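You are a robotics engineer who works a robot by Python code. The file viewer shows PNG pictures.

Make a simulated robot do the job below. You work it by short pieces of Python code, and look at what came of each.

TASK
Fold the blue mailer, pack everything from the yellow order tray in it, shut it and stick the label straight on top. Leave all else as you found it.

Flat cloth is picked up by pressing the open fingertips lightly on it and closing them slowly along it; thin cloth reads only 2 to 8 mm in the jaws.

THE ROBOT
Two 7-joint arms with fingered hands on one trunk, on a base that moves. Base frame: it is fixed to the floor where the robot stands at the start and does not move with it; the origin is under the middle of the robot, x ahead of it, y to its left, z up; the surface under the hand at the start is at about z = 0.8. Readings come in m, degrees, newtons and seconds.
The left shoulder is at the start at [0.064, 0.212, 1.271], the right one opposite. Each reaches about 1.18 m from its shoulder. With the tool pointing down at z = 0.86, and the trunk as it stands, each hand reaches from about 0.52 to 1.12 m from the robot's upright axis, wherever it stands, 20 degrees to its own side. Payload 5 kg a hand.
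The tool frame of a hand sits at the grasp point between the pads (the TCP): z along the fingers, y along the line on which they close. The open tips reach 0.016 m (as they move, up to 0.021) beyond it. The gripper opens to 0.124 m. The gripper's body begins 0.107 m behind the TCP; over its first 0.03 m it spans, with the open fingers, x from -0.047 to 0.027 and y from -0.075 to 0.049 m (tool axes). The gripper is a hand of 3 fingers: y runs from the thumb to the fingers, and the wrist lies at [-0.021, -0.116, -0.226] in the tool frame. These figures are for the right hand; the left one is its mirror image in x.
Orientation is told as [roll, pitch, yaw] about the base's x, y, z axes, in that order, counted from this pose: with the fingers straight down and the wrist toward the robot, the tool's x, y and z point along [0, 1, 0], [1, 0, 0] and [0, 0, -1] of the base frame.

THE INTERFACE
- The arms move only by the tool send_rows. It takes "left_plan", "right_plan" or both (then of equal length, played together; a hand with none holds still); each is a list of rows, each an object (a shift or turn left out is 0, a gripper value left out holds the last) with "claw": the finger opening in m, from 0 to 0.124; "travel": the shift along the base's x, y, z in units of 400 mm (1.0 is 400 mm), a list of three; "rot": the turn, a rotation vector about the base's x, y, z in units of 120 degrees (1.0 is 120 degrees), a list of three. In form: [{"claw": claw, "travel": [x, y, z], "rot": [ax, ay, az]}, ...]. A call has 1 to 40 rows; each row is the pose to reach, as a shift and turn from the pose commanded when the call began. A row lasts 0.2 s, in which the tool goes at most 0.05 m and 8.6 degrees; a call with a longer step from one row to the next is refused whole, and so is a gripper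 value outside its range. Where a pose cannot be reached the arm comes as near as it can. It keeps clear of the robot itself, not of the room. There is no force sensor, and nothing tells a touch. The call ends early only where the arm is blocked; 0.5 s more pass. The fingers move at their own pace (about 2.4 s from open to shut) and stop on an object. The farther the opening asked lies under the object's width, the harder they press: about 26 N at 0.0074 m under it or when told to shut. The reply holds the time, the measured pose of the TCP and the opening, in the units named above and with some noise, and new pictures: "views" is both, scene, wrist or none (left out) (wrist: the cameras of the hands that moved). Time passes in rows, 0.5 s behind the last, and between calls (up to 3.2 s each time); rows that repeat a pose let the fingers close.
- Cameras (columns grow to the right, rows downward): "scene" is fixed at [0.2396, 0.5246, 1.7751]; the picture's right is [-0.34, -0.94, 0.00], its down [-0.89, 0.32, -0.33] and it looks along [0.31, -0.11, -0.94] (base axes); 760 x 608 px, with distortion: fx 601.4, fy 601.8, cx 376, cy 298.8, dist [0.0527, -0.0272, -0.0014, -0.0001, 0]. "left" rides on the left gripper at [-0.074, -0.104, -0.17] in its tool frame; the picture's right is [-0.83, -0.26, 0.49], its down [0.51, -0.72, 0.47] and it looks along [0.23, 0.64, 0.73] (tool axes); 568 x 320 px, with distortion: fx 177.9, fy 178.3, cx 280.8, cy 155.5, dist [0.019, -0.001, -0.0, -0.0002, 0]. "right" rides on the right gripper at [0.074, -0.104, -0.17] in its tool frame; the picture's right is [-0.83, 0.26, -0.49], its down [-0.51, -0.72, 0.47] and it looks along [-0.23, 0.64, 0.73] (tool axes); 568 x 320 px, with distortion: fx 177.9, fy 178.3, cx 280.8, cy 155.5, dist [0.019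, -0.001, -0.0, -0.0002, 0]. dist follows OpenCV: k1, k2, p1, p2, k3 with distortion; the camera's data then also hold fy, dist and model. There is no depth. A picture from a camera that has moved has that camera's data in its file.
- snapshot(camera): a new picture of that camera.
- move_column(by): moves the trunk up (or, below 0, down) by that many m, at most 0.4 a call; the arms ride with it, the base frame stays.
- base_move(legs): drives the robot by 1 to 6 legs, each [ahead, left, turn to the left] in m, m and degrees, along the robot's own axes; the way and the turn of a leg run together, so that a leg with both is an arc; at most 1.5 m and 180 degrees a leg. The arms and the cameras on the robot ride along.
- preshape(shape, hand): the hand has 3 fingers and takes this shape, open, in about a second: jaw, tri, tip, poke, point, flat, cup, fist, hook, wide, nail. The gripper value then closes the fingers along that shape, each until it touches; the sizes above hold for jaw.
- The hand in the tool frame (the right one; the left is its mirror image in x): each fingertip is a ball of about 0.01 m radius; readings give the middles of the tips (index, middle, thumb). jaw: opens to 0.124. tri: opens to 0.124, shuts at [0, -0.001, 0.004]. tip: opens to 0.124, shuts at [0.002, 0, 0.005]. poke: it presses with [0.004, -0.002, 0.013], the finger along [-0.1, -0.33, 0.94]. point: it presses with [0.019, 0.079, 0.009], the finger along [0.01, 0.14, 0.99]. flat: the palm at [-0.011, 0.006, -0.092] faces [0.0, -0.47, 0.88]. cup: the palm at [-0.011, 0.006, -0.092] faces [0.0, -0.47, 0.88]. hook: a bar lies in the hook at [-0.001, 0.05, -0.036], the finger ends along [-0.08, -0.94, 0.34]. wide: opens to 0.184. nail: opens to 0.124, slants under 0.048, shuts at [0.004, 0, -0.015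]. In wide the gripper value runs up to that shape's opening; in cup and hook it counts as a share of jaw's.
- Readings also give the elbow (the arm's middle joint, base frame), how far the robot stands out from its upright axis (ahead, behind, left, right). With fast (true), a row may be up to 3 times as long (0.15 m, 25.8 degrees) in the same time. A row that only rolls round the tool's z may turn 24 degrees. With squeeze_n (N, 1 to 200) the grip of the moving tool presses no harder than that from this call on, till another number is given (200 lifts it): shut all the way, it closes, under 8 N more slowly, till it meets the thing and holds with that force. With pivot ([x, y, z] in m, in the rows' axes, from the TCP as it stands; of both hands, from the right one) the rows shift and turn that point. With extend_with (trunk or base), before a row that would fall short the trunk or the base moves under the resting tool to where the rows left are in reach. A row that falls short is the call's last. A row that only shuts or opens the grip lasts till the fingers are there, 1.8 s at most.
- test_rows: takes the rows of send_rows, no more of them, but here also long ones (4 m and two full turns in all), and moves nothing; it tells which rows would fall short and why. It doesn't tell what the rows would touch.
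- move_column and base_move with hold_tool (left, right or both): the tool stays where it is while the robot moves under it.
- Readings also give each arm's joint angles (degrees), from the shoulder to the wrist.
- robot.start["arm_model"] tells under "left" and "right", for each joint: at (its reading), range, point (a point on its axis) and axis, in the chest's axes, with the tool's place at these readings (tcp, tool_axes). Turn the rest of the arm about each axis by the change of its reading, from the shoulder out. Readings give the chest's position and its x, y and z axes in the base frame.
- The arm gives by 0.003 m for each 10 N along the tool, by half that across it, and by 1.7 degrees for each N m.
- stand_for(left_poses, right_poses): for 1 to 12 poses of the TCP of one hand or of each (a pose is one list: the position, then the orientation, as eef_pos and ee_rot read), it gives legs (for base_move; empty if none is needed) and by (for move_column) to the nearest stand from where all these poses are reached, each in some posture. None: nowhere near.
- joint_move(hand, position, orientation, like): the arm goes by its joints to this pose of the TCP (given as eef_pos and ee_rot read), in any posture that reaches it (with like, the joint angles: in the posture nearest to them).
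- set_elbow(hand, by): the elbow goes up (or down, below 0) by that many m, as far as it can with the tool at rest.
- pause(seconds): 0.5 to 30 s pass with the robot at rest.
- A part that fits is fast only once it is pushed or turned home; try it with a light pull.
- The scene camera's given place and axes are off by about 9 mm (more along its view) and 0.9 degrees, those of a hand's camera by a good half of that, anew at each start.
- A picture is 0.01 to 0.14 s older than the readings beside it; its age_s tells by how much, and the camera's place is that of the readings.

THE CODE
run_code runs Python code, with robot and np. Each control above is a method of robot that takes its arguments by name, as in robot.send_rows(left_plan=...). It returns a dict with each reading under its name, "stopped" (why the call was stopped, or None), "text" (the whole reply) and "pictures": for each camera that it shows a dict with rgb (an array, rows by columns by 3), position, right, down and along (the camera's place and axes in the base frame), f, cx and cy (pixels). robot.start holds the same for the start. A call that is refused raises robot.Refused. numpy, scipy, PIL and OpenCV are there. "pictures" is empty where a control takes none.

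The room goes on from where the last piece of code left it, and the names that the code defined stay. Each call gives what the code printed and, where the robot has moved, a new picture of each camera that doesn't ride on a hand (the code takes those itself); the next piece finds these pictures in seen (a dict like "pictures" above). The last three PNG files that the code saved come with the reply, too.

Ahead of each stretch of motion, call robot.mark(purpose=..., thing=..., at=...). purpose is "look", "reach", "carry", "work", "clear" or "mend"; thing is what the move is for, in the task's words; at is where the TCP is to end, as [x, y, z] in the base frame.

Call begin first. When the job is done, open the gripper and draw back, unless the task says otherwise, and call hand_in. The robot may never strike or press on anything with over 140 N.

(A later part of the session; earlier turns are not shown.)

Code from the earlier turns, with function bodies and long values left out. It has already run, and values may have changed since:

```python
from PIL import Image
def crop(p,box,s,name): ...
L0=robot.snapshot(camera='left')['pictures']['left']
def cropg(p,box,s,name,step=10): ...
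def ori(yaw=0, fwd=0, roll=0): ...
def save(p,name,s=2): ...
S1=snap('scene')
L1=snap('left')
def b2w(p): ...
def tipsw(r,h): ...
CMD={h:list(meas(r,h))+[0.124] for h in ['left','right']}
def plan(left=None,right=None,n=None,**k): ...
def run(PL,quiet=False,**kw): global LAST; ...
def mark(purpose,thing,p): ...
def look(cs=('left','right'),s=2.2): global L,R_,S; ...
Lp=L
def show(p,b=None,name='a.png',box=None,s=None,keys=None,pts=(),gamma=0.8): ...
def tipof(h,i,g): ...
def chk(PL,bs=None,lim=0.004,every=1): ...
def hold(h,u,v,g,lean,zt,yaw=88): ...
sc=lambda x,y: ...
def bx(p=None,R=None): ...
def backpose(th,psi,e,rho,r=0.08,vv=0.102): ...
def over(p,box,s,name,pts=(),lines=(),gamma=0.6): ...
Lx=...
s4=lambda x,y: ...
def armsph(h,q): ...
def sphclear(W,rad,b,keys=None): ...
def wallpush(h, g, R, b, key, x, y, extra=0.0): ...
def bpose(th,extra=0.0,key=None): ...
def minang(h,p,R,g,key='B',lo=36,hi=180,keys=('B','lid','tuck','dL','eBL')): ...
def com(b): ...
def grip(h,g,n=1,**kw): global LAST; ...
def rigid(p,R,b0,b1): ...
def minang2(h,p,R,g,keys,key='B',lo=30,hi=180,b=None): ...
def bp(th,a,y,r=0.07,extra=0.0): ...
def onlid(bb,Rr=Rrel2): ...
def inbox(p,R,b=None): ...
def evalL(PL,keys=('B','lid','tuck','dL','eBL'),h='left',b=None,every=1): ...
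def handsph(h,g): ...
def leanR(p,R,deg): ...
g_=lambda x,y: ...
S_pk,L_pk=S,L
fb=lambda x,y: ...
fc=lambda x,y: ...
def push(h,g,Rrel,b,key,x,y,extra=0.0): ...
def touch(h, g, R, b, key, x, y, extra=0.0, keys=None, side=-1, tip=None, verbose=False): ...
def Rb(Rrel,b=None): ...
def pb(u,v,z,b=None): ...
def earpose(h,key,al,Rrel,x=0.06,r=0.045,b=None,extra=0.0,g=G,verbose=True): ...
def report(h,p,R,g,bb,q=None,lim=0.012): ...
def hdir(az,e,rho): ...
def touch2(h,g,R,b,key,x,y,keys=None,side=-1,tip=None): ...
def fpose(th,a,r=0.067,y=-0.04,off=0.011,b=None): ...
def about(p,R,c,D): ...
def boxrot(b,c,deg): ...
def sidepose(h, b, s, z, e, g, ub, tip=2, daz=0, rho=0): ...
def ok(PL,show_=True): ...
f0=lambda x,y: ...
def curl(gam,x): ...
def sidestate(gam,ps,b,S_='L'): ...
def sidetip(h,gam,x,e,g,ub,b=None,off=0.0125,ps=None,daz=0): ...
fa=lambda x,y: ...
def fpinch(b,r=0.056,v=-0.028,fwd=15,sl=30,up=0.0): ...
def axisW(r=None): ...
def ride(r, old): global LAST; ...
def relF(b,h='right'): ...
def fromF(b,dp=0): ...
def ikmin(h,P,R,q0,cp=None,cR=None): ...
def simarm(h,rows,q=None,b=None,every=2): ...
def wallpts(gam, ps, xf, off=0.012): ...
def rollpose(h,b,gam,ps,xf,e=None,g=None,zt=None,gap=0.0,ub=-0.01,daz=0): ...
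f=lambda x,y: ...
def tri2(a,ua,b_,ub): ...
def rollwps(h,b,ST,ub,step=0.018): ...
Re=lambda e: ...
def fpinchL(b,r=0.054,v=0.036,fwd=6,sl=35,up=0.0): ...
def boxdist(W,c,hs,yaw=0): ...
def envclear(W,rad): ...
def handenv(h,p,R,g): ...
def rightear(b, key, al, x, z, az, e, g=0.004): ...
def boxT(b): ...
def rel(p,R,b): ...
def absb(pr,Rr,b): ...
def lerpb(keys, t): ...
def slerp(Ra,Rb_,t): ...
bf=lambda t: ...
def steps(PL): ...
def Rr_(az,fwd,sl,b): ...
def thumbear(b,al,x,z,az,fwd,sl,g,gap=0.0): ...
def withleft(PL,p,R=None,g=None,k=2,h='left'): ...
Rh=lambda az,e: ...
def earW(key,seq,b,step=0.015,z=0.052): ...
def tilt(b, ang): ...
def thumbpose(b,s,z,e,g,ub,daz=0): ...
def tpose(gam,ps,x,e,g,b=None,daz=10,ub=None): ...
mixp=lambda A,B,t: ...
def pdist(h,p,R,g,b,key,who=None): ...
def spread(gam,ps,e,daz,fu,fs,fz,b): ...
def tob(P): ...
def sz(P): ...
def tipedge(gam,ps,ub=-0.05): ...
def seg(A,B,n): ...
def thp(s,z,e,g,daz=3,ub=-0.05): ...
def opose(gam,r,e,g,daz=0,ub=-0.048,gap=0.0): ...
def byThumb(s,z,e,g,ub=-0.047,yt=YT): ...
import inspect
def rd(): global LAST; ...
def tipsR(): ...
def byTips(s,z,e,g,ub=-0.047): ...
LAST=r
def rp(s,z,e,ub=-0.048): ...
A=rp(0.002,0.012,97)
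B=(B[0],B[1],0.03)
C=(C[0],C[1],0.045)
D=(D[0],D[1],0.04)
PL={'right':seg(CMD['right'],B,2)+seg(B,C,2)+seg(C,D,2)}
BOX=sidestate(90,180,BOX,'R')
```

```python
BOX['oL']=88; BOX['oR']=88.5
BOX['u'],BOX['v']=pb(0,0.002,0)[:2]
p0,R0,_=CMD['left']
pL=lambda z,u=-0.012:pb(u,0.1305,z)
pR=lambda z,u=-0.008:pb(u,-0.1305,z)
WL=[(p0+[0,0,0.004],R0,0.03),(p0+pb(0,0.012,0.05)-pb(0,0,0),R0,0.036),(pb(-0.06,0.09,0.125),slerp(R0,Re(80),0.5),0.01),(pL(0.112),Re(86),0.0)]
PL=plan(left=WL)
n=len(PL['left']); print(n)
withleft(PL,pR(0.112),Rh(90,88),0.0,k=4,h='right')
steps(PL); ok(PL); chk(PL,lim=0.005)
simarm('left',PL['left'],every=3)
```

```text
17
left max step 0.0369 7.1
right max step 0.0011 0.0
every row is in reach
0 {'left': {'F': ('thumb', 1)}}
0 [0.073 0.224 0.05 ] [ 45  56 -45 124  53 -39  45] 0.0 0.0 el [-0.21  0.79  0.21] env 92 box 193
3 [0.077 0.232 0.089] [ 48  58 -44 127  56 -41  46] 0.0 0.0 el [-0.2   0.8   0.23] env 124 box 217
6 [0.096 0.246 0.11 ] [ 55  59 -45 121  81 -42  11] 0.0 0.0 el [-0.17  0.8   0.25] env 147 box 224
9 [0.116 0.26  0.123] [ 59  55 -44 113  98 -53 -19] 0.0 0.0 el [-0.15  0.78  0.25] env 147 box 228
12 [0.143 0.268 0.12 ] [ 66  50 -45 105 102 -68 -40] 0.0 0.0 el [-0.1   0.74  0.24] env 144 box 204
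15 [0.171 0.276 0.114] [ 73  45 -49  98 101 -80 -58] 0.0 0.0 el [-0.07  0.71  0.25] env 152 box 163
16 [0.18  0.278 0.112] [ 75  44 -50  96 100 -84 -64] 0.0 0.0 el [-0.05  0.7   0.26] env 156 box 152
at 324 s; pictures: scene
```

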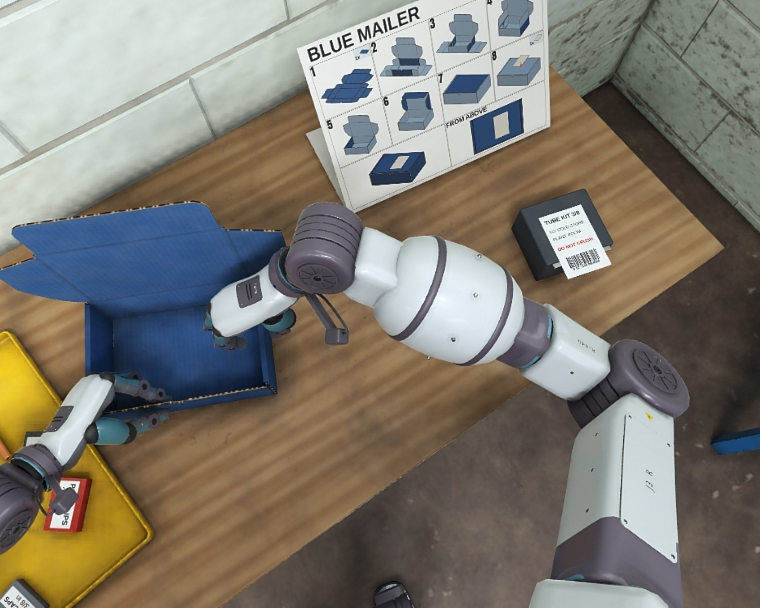

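```python
RL=Rb(ori(8,6))
print([ (RL@tipof('left',i,0)).round(3) for i in range(3)], [tob(pL(0.1)+RL@tipof('left',i,0)).round(3) for i in range(3)])
WL=[(p0+[0,0,0.004],R0,0.03),(p0+pb(0,0.012,0.05)-pb(0,0,0),slerp(R0,RL,0.15),0.036),(pb(-0.06,0.095,0.125),slerp(R0,RL,0.6),0.012),(pb(-0.01,0.1325,0.112),RL,0.0)]
PL=plan(left=WL)
n=len(PL['left']); print(n)
withleft(PL,pR(0.112),Rh(90,88),0.0,k=4,h='right')
steps(PL); ok(PL); chk(PL,lim=0.005)
simarm('left',PL['left'],every=3)
```

```text
[array([ 0.007, -0.011, -0.003]), array([ 0.015,  0.012, -0.004]), array([-0.01 ,  0.003, -0.004])] [array([-0.   ,  0.123,  0.097]), array([-0.004,  0.148,  0.096]), array([-0.022,  0.129,  0.096])]
9
left max step 0.034 6.9
right max step 0.0011 0.0
every row is in reach
0 {'left': {'F': ('thumb', 1)}}
0 [0.073 0.224 0.05 ] [ 45  56 -45 124  53 -39  45] 0.0 0.0 el [-0.21  0.79  0.21] env 92 box 193
3 [0.077 0.231 0.086] [ 48  57 -43 128  50 -46  49] 0.0 0.0 el [-0.2   0.8   0.22] env 124 box 217
6 [0.127 0.268 0.124] [ 57  54 -44 131  39 -68  54] 0.0 0.0 el [-0.15  0.78  0.23] env 133 box 242
8 [0.183 0.279 0.112] [ 63  49 -49 126  28 -79  52] 0.0 0.0 el [-0.11  0.74  0.22] env 122 box 204
at 324 s; pictures: scene
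```

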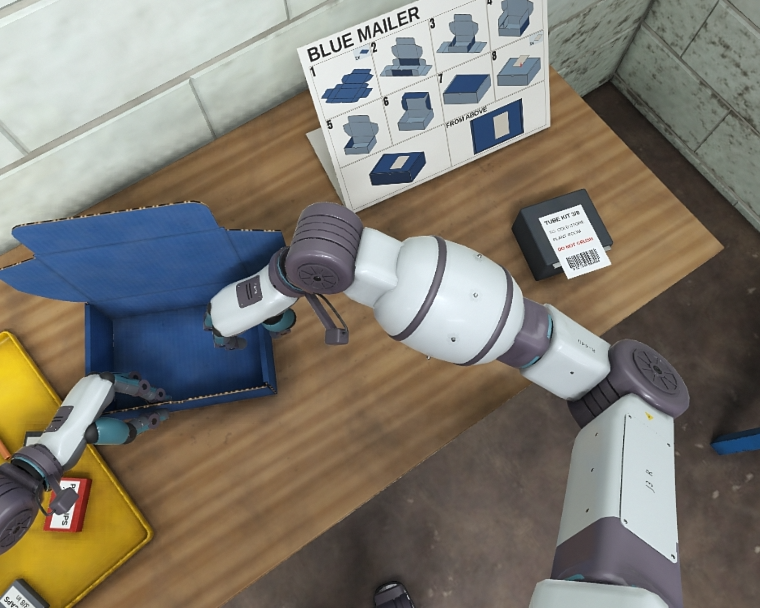

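```python
RL=Rb(ori(21,3))
print([tob(pb(-0.005,0.1345,0.1)+RL@tipof('left',i,0)).round(3) for i in range(3)])
WL=[(p0+[0,0,0.004],R0,0.03),(p0+pb(0,0.012,0.05)-pb(0,0,0),slerp(R0,RL,0.15),0.036),(pb(-0.06,0.095,0.125),slerp(R0,RL,0.6),0.012),(pb(-0.005,0.1345,0.110),RL,0.0)]
PL=plan(left=WL)
withleft(PL,pR(0.110),Rh(90,88),0.0,k=4,h='right')
steps(PL); 
if ok(PL):
    chk(PL,lim=0.004)
    mark('reach','blue mailer: side wall tops',PL['left'][-1][0])
    r=run(PL)
    look(()); show(L,BOX,'l.png'); show(R_,BOX,'r.png',box=(120,60,440,320),keys=['oR','sR','iR','F'])
    show(S,BOX,'s.png',box=(40,240,340,450),keys=['oR','sR','iR','F','oL','sL','iL','B'])
```

```text
[array([0.008, 0.13 , 0.096]), array([-0.001,  0.153,  0.096]), array([-0.015,  0.131,  0.096])]
left max step 0.04 7.5
right max step 0.001 0.0
every row is in reach
0 {'left': {'F': ('thumb', 1)}}
["left joints allow a turn about the tool's z of: [240.0, -30.0]", "right joints allow a turn about the tool's z of: [100.0, -170.0]"]
t 326.6 stopped None
left pos [0.1872 0.2788 0.1111] err mm [-1.3 -0.2  1.1] rot err [ 0.3 -0.1  0. ] w 0.0 q [64.4, 43.9, -49.9, 124.1, 24.7, -91.1, 61.7] elbow [-0.09  0.7   0.21]
   tips [[0.1933, 0.2718, 0.1062], [0.1906, 0.2937, 0.1071], [0.1816, 0.2806, 0.1089]]
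right pos [0.0729 0.0417 0.1103] err mm [-0.1  1.3  0.3] rot err [-0.1 -0.   0.3] w 0.0 q [56.9, 42.2, -35.4, 118.2, 73.3, -77.6, -24.1] elbow [-0.3  -0.32  0.17]
   tips [[0.0651, 0.0506, 0.1055], [0.0883, 0.0364, 0.1078], [0.0727, 0.0376, 0.1081]]
at 327 s; pictures: scene, l.png, r.png, s.png
```

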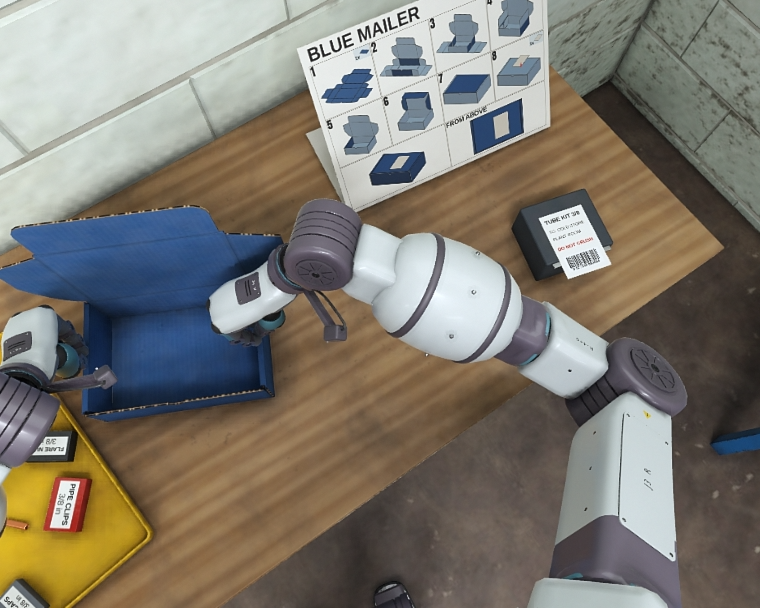

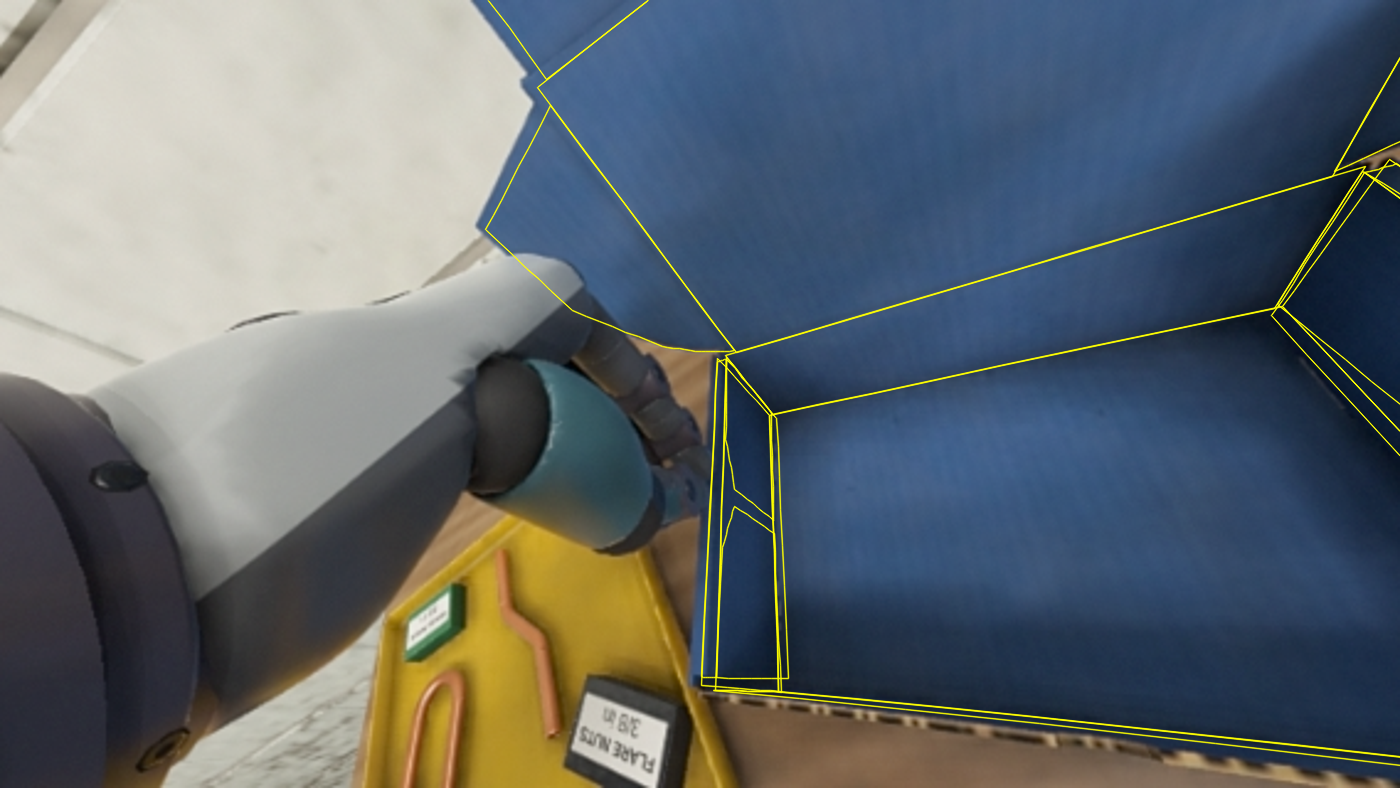

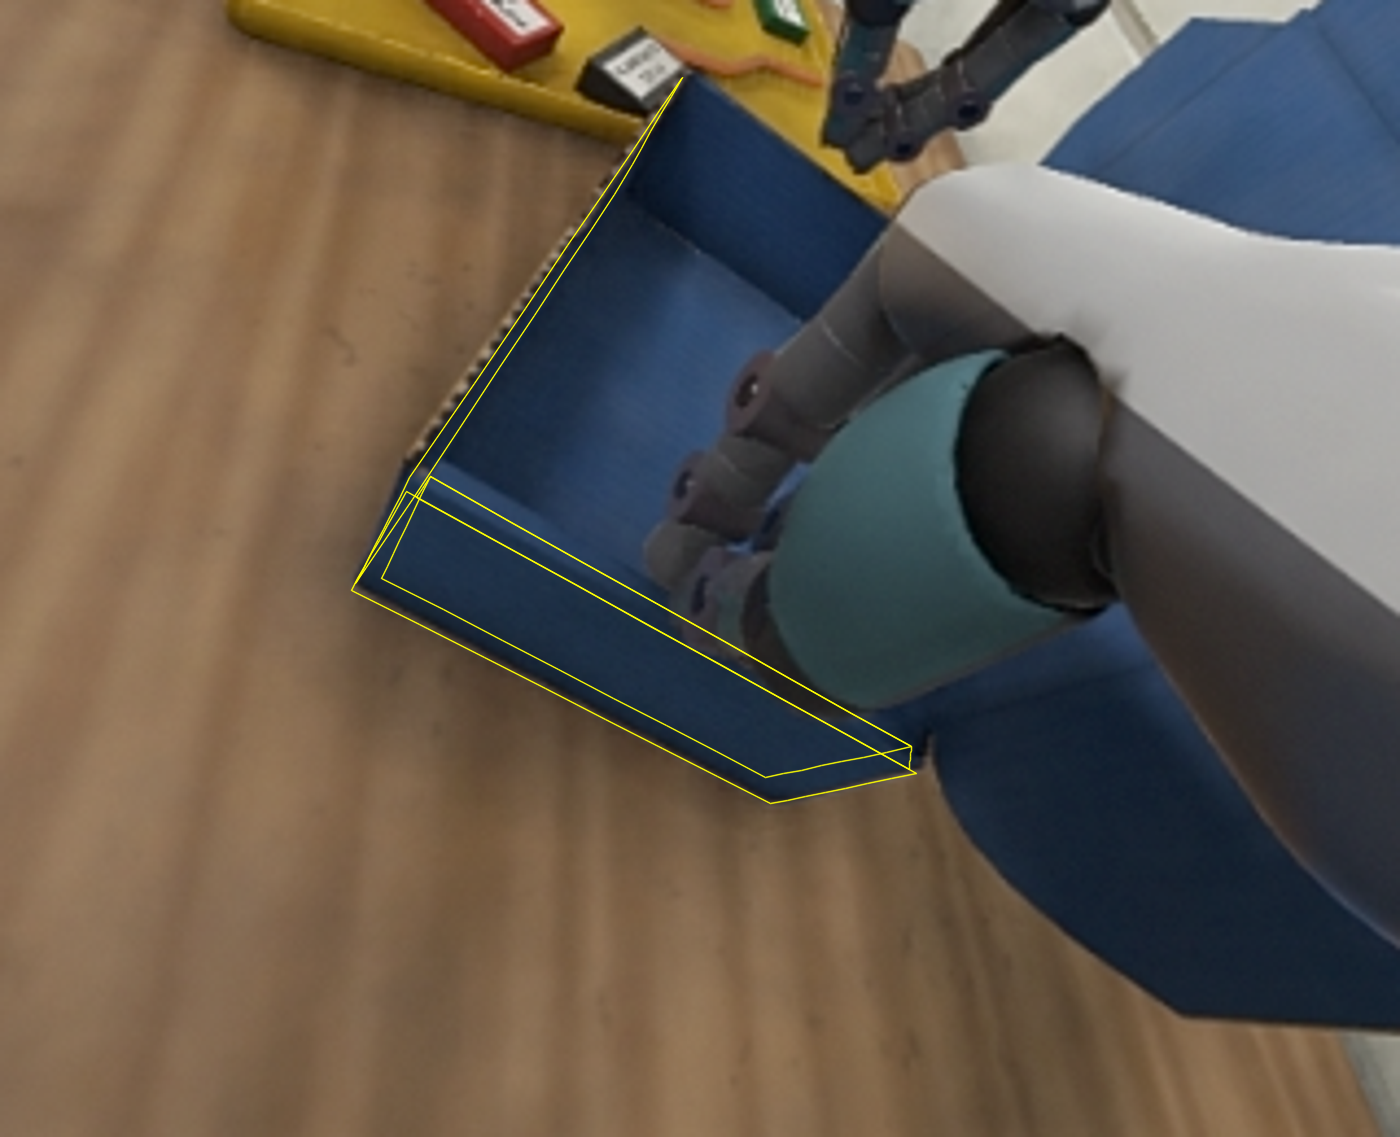

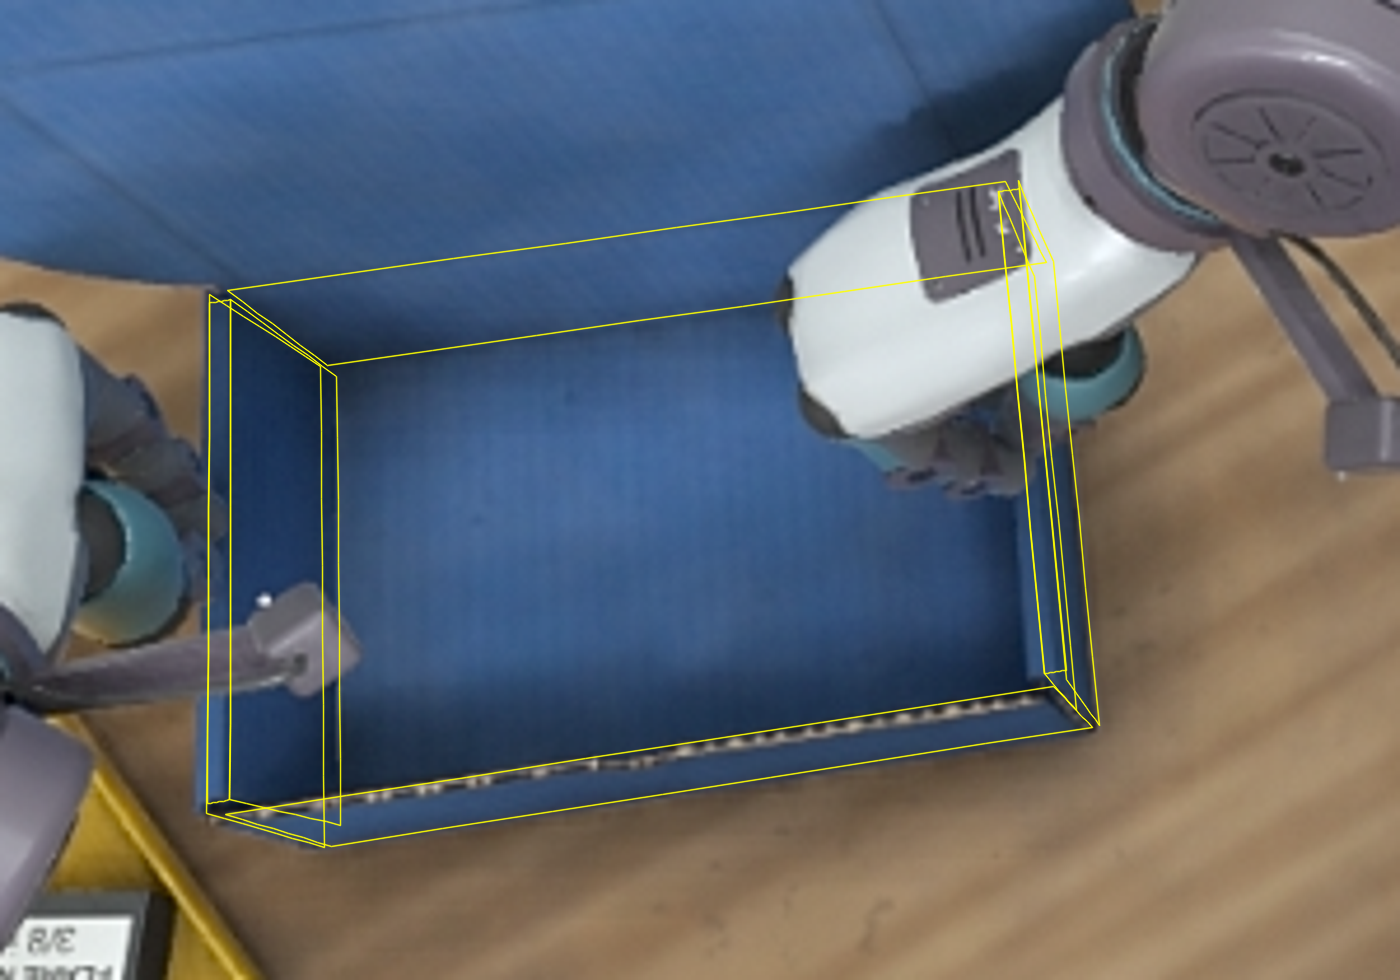

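```python
BOX['u'],BOX['v']=pb(-0.0015,0.002,0)[:2]; BOX['oR']=90; BOX['F']=87.5; BOX['oL']=88
for h in ['left','right']: print(h,[tob(t).round(4) for t in tipsw(LAST,h)])
TL=np.array([tob(t) for t in tipsw(LAST,'left')]); TR=np.array([tob(t) for t in tipsw(LAST,'right')])
dvL=0.1312-(TL[0,1]+TL[2,1])/2; dvR=-0.1285-(TR[:2,1].mean()+TR[2,1])/2
print(dvL,dvR)
ev=pb(0,1,0)-pb(0,0,0)
pl=CMD['left'][0]+dvL*ev; pr=CMD['right'][0]+dvR*ev
z=lambda p,zz:np.array([p[0],p[1],zz])
PL={'left':[(z(pl,zz),RL,0.0) for zz in (0.102,0.095,0.087,0.087)],'right':[(z(pr,zz),CMD['right'][1],0.0) for zz in (0.102,0.095,0.087,0.087)]}
mark('work','blue mailer: tabs',PL['left'][-1][0])
r=run(PL)
for h in ['left','right']: print(h,[tob(t).round(4) for t in tipsw(LAST,h)])
look(()); show(L,BOX,'l.png'); show(R_,BOX,'r.png',box=(120,60,440,320),keys=['oR','sR','iR','F'])
show(S,BOX,'s.png',box=(40,240,340,450),keys=['oR','sR','iR','F','oL','sL','iL','B'])
```

```text
left [array([0.0038, 0.1281, 0.1062]), array([-0.0079,  0.1467,  0.1071]), array([-0.0104,  0.1311,  0.1089])]
right [array([-0.018 , -0.1267,  0.1055]), array([ 0.0091, -0.1296,  0.1078]), array([-0.0055, -0.1351,  0.1081])]
0.0016310228164486407 0.0031599853507442155
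["left joints allow a turn about the tool's z of: [240.0, -40.0]", "right joints allow a turn about the tool's z of: [100.0, -170.0]"]
t 327.9 stopped None
left pos [0.1876 0.2784 0.0984] err mm [-1.6 -2.  11.4] rot err [-0.1 -0.5 -0.2] w 0.0 q [63.1, 43.9, -50.0, 123.1, 23.4, -89.1, 61.7] elbow [-0.1  0.7  0.2]
   tips [[0.1924, 0.269, 0.0943], [0.1911, 0.2937, 0.0958], [0.1832, 0.28, 0.0958]]
right pos [0.0743 0.0451 0.0974] err mm [-0.   1.8 10.4] rot err [ 0.2 -0.5  0.2] w 0.0 q [55.8, 41.9, -35.8, 117.4, 72.2, -76.0, -25.2] elbow [-0.3  -0.32  0.17]
   tips [[0.068, 0.0527, 0.0926], [0.0882, 0.039, 0.0957], [0.0728, 0.0399, 0.095]]
left [array([0.0042, 0.1252, 0.0943]), array([-0.0075,  0.147 ,  0.0958]), array([-0.0088,  0.1312,  0.0958])]
right [array([-0.0163, -0.1235,  0.0926]), array([ 0.0079, -0.1273,  0.0957]), array([-0.0065, -0.1331,  0.095 ])]
at 328 s; pictures: scene, l.png, r.png, s.png
```

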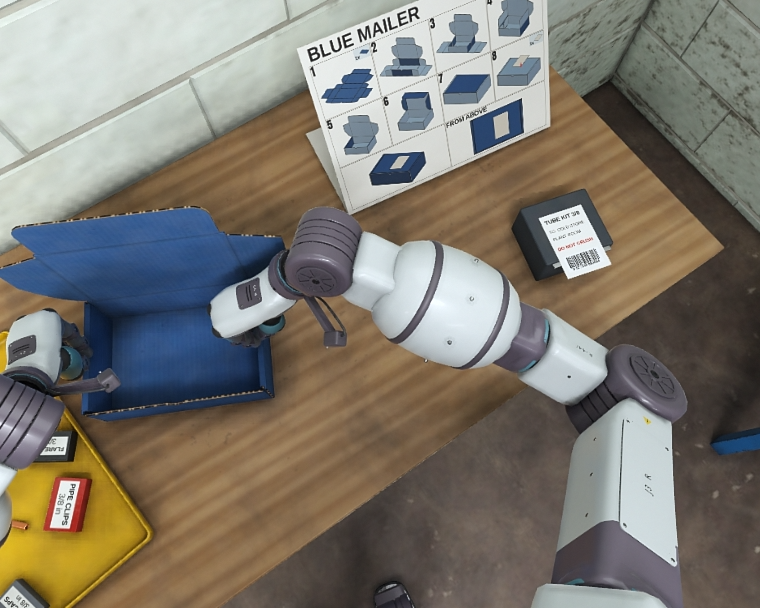

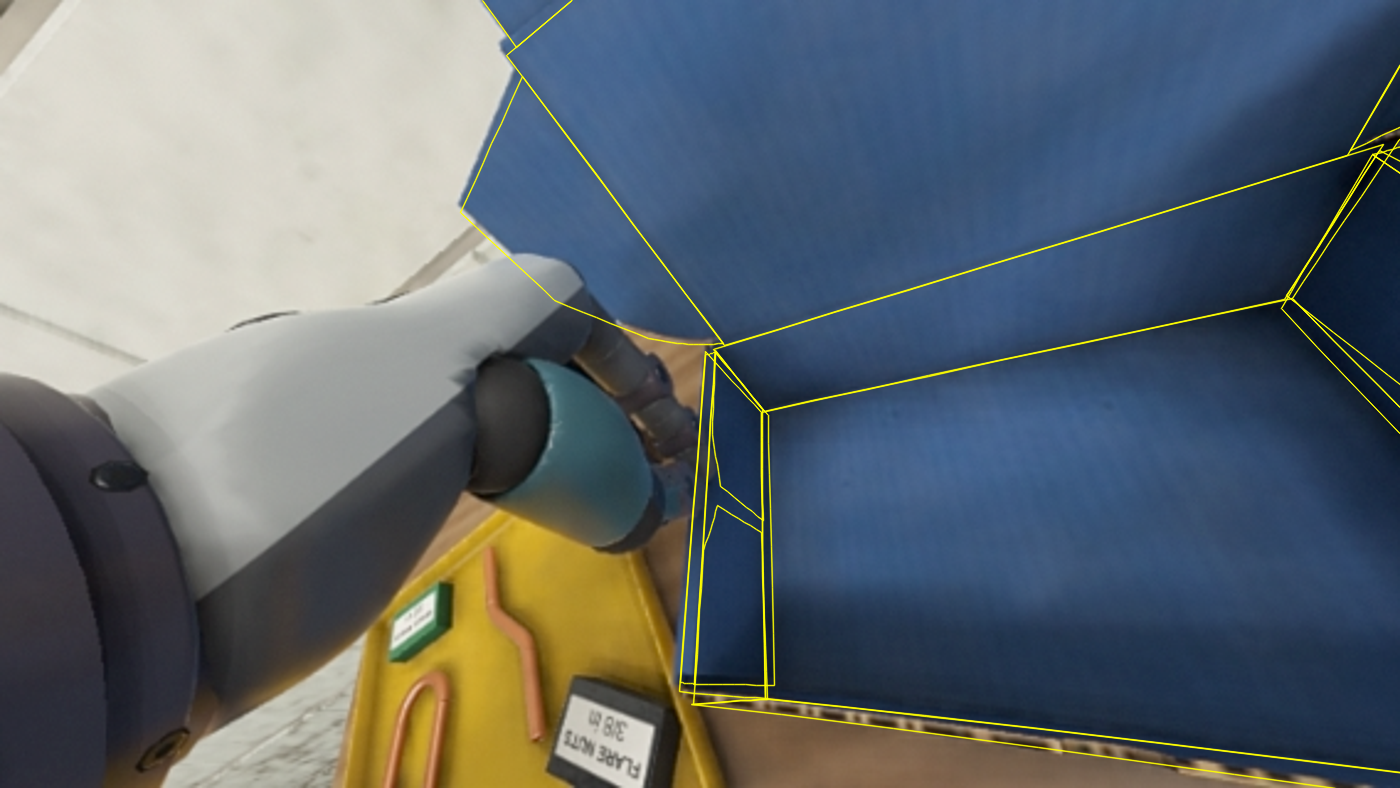

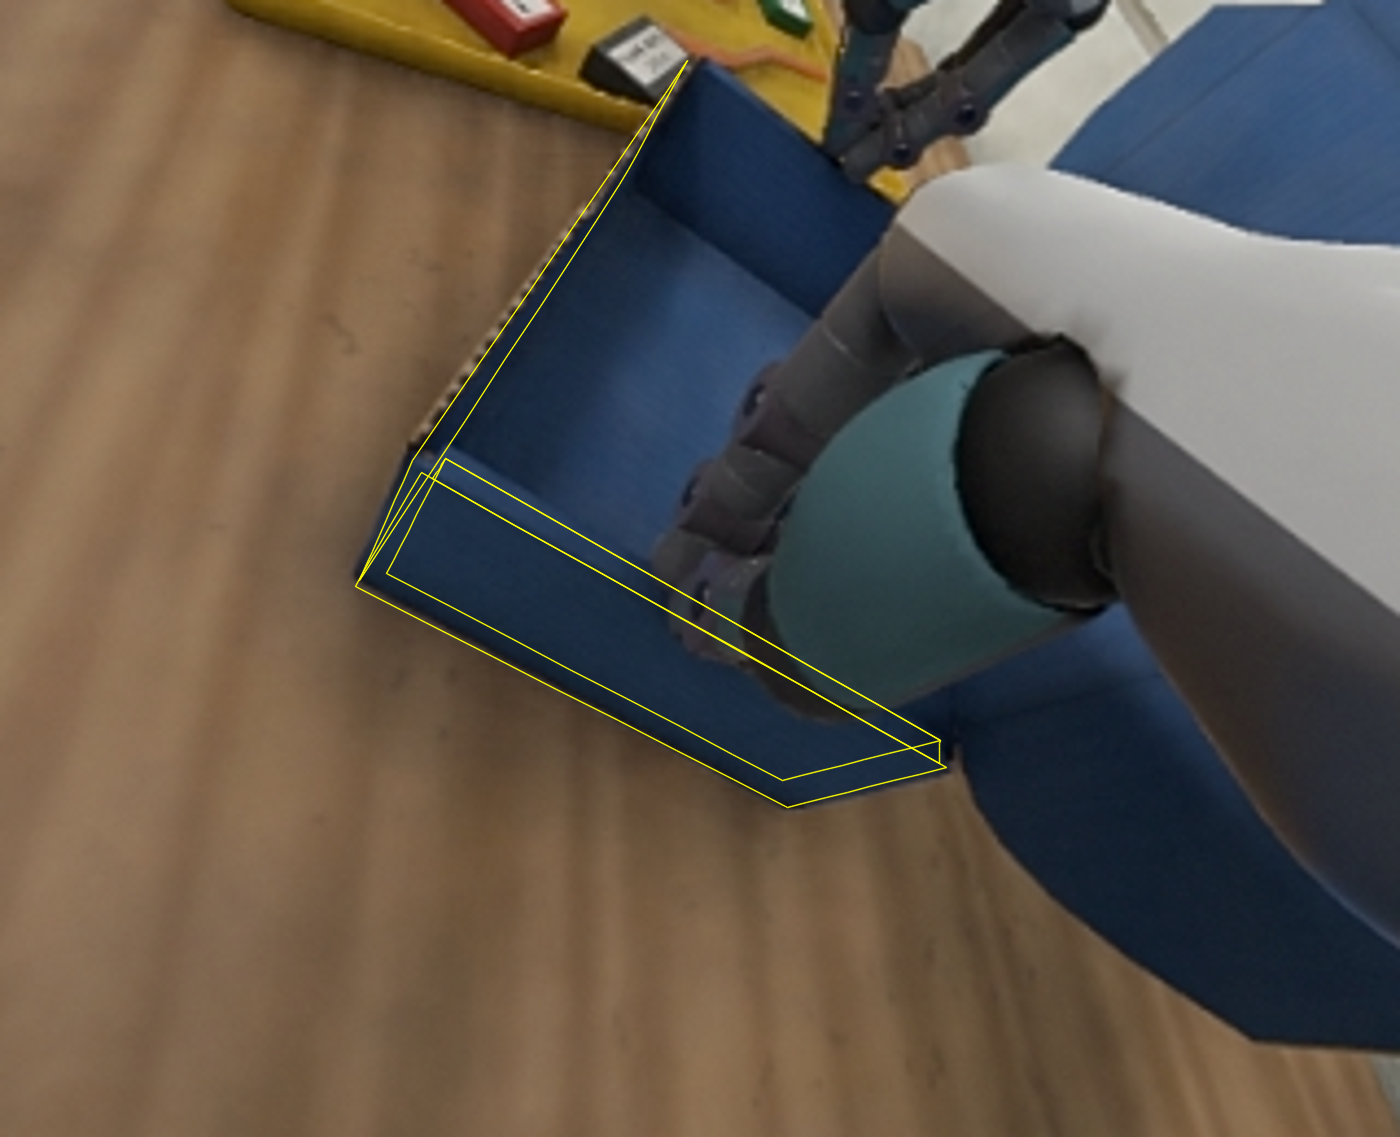

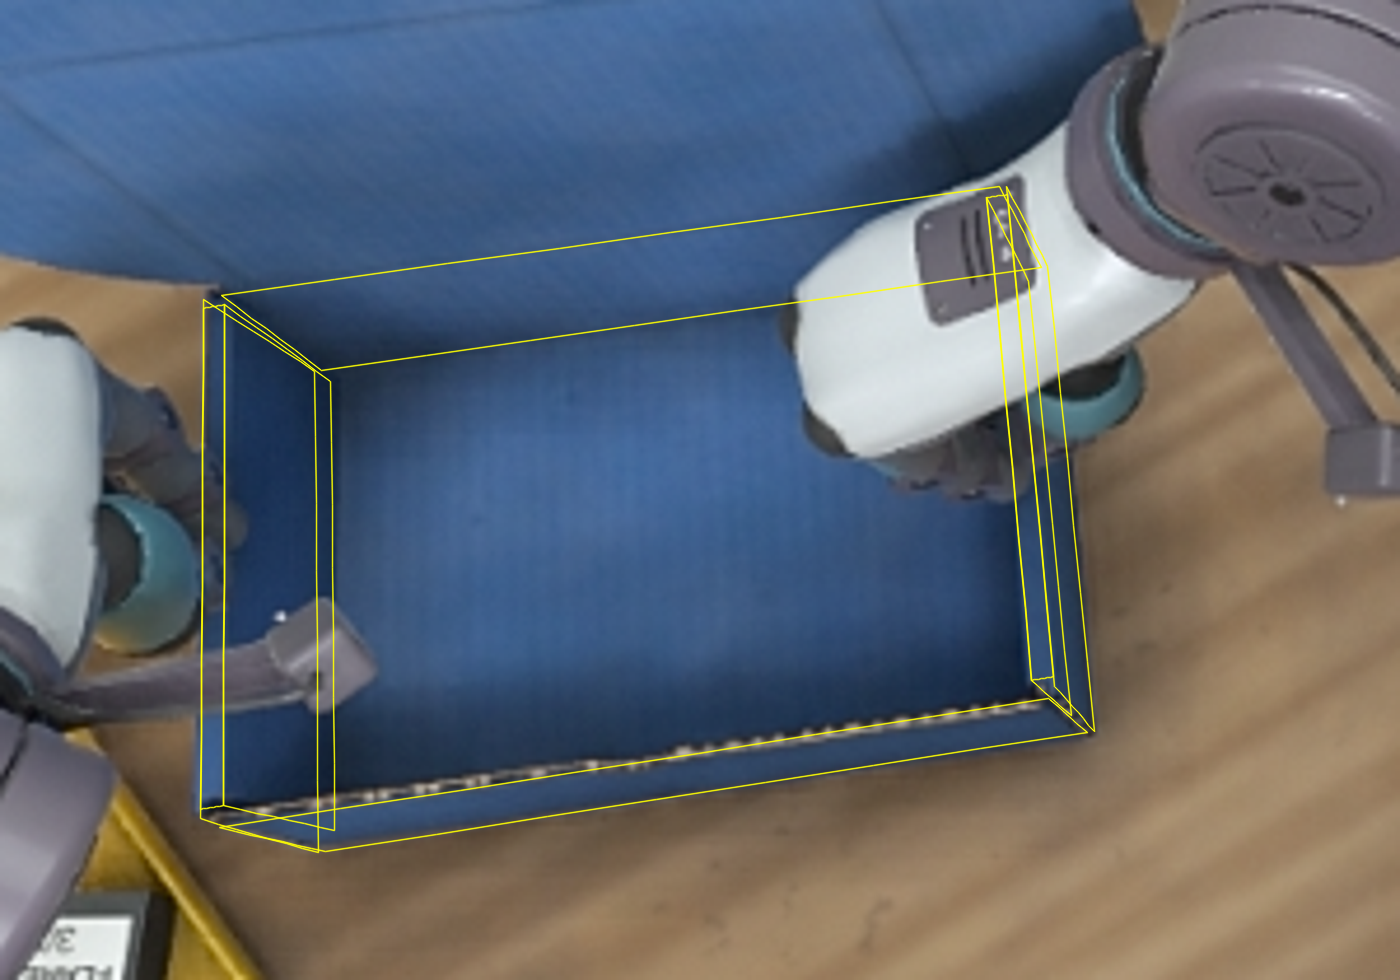

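```python
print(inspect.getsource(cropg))
cropg(L,(470,90,568,220),9,'a.png',0.55)
cropg(R_,(250,70,340,150),12,'b.png',0.55)
cropg(S,(80,300,140,425),9,'c.png',0.55)
```

```text
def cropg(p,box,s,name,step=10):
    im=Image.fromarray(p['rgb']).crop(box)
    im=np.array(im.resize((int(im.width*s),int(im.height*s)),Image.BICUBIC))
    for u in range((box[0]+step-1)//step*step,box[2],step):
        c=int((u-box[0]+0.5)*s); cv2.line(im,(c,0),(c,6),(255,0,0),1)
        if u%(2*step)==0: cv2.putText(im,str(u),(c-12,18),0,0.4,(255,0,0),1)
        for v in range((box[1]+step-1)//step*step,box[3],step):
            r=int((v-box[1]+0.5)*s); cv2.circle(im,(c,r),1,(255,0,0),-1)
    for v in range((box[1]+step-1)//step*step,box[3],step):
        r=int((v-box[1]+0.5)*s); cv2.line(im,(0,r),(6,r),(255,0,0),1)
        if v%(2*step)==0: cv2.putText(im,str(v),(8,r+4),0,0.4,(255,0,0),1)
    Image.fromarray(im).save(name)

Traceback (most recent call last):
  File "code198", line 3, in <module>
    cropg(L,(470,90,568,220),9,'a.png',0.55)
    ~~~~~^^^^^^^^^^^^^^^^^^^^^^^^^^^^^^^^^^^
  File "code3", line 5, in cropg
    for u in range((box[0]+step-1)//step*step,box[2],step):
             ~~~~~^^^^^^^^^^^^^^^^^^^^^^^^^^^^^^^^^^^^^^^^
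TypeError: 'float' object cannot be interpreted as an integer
at 328 s; pictures: none, as the robot has not moved
```

```python
def zoom(p,box,s,name,g=0.6):
    im=Image.fromarray(p['rgb']).crop(box); im=np.array(im.resize((int(im.width*s),int(im.height*s)),Image.LANCZOS)).astype(float)/255
    im=im**g; Image.fromarray((np.clip(im,0,1)*255).astype('uint8')).save(name)
zoom(L,(470,90,568,220),8,'a.png')
zoom(R_,(250,70,340,150),11,'b.png')
zoom(S,(80,300,140,425),8,'c.png')
```

```text
at 328 s; pictures: a.png, b.png, c.png
```

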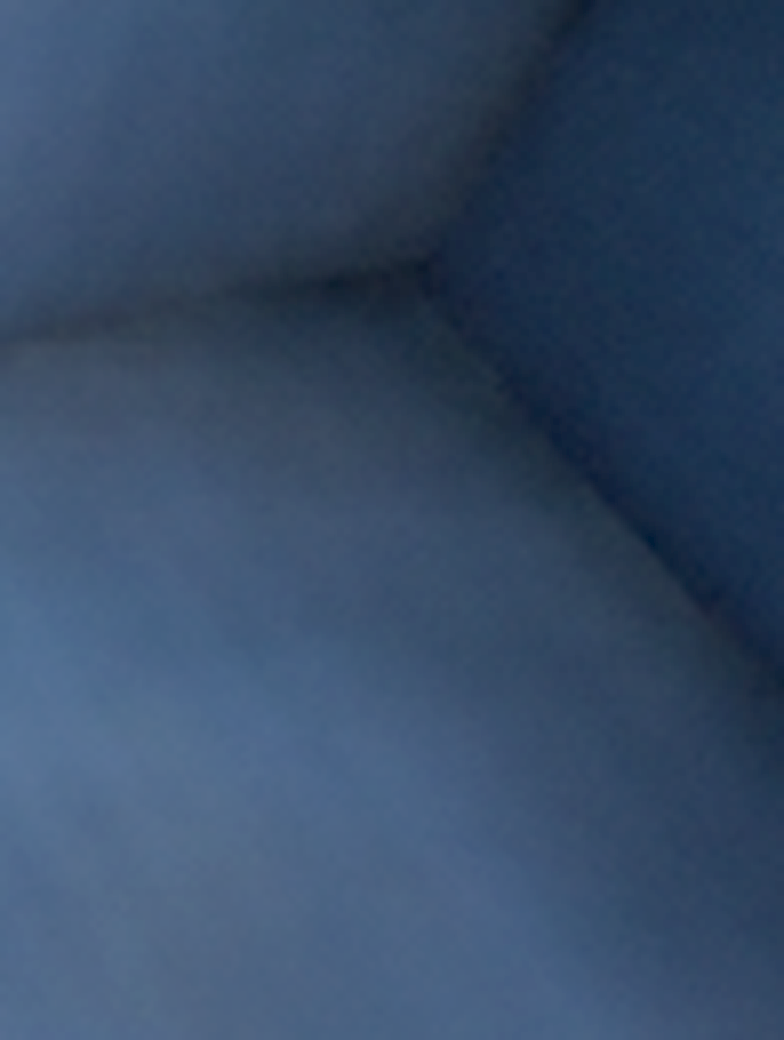

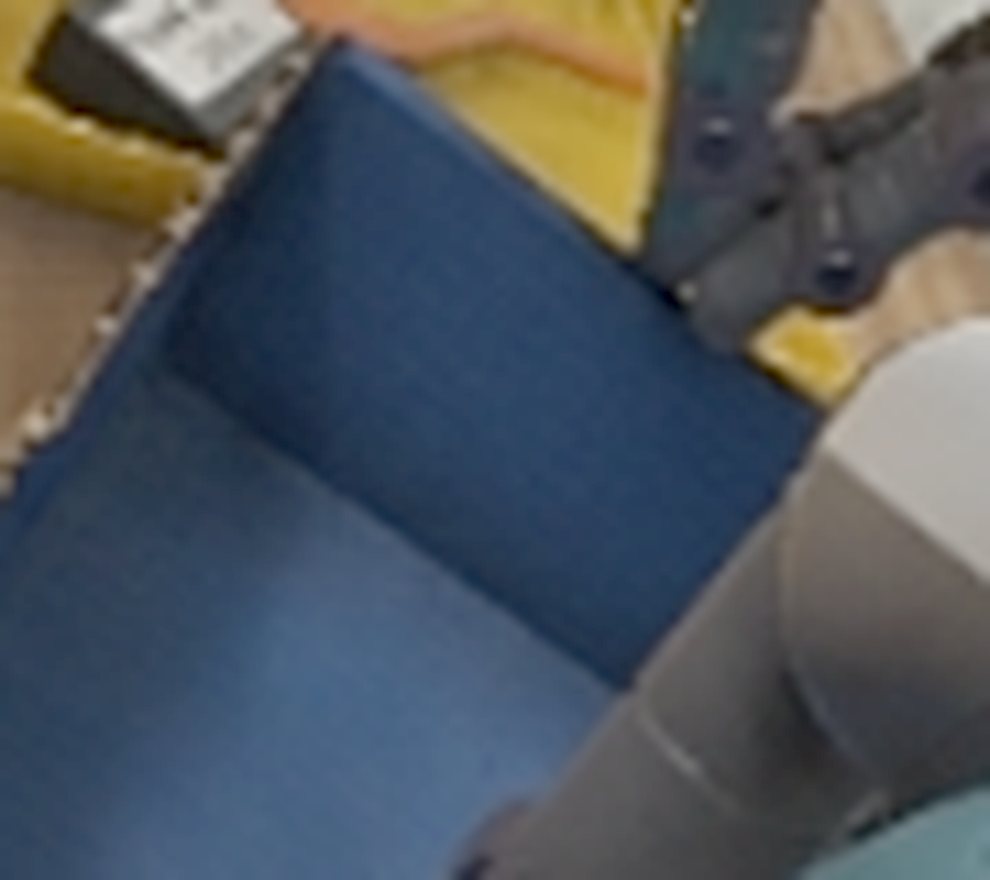

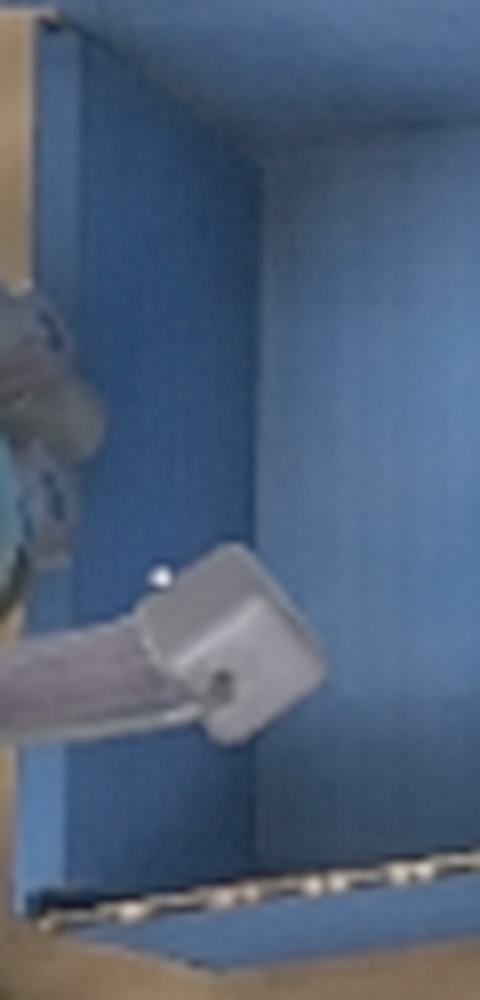

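```python
L_press=L; S_press=S; R_press=R_
cropg(L,(130,190,310,320),7,'a.png')
cropg(S,(0,320,170,608),4,'b.png')
S0=robot.start['pictures']; print(S0.keys())
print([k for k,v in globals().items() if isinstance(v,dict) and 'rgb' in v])
```

```text
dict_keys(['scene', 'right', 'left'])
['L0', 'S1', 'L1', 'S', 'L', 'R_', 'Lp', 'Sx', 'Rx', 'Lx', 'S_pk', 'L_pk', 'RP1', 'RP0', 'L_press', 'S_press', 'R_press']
at 328 s; pictures: a.png, b.png
```

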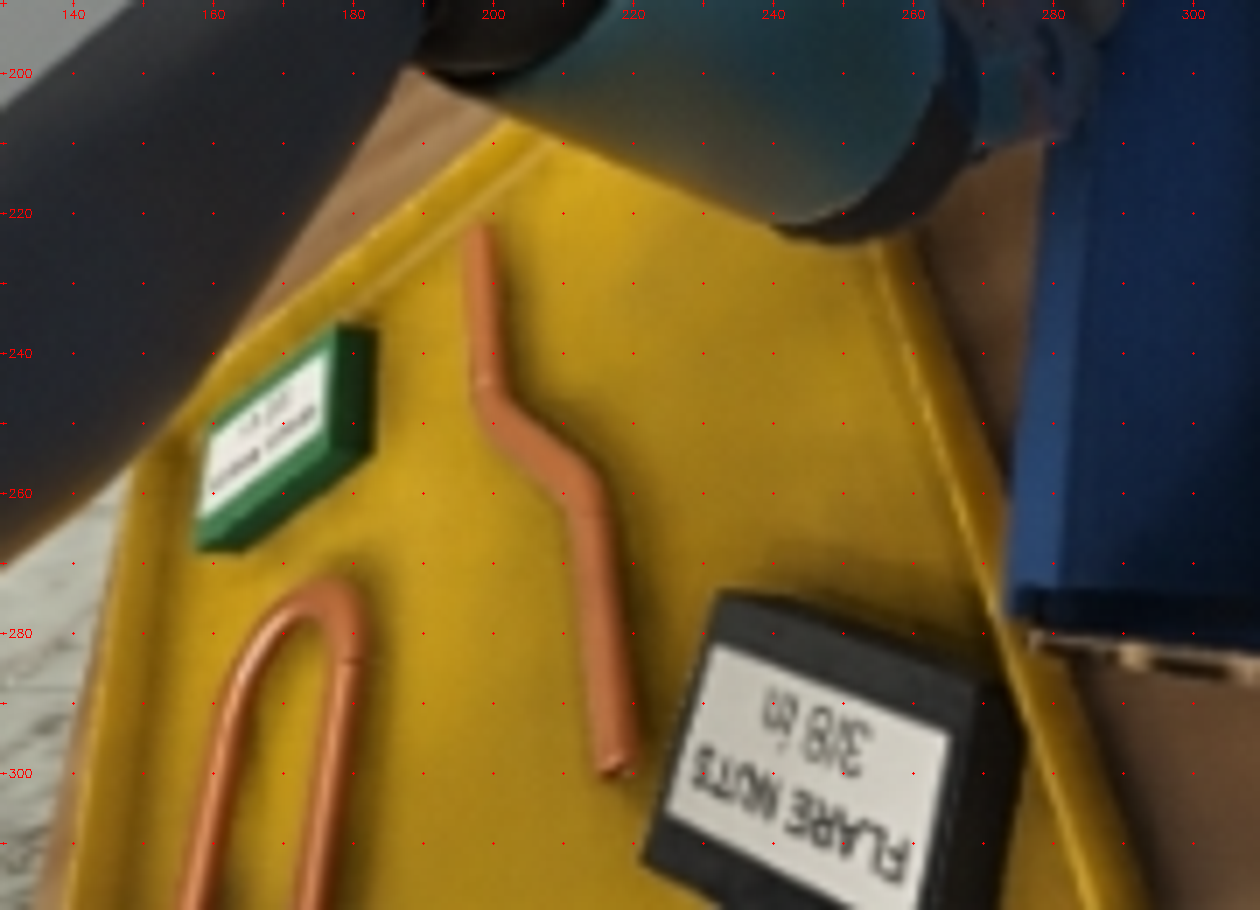

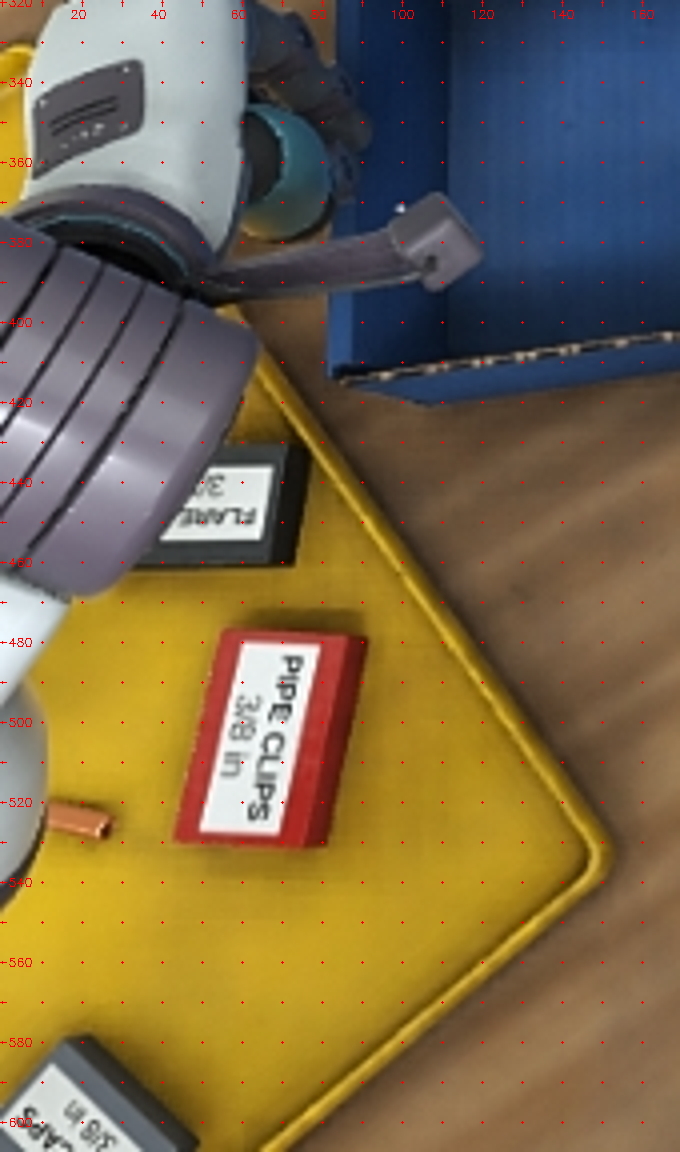

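```python
save(L0,'a.png',2.4); save(L1,'b.png',2.4)
cropg(S1,(0,320,170,608),4,'c.png')
for p in (L0,L1,Lp,Lx,L_pk): print(b2w(p['position']).round(3))
```

```text
[-0.263 -0.073  0.31 ]
[-0.477  0.392  0.31 ]
[-0.282 -0.029  0.146]
[-0.276  0.259  0.229]
[-0.058  0.066  0.273]
at 328 s; pictures: a.png, b.png, c.png
```

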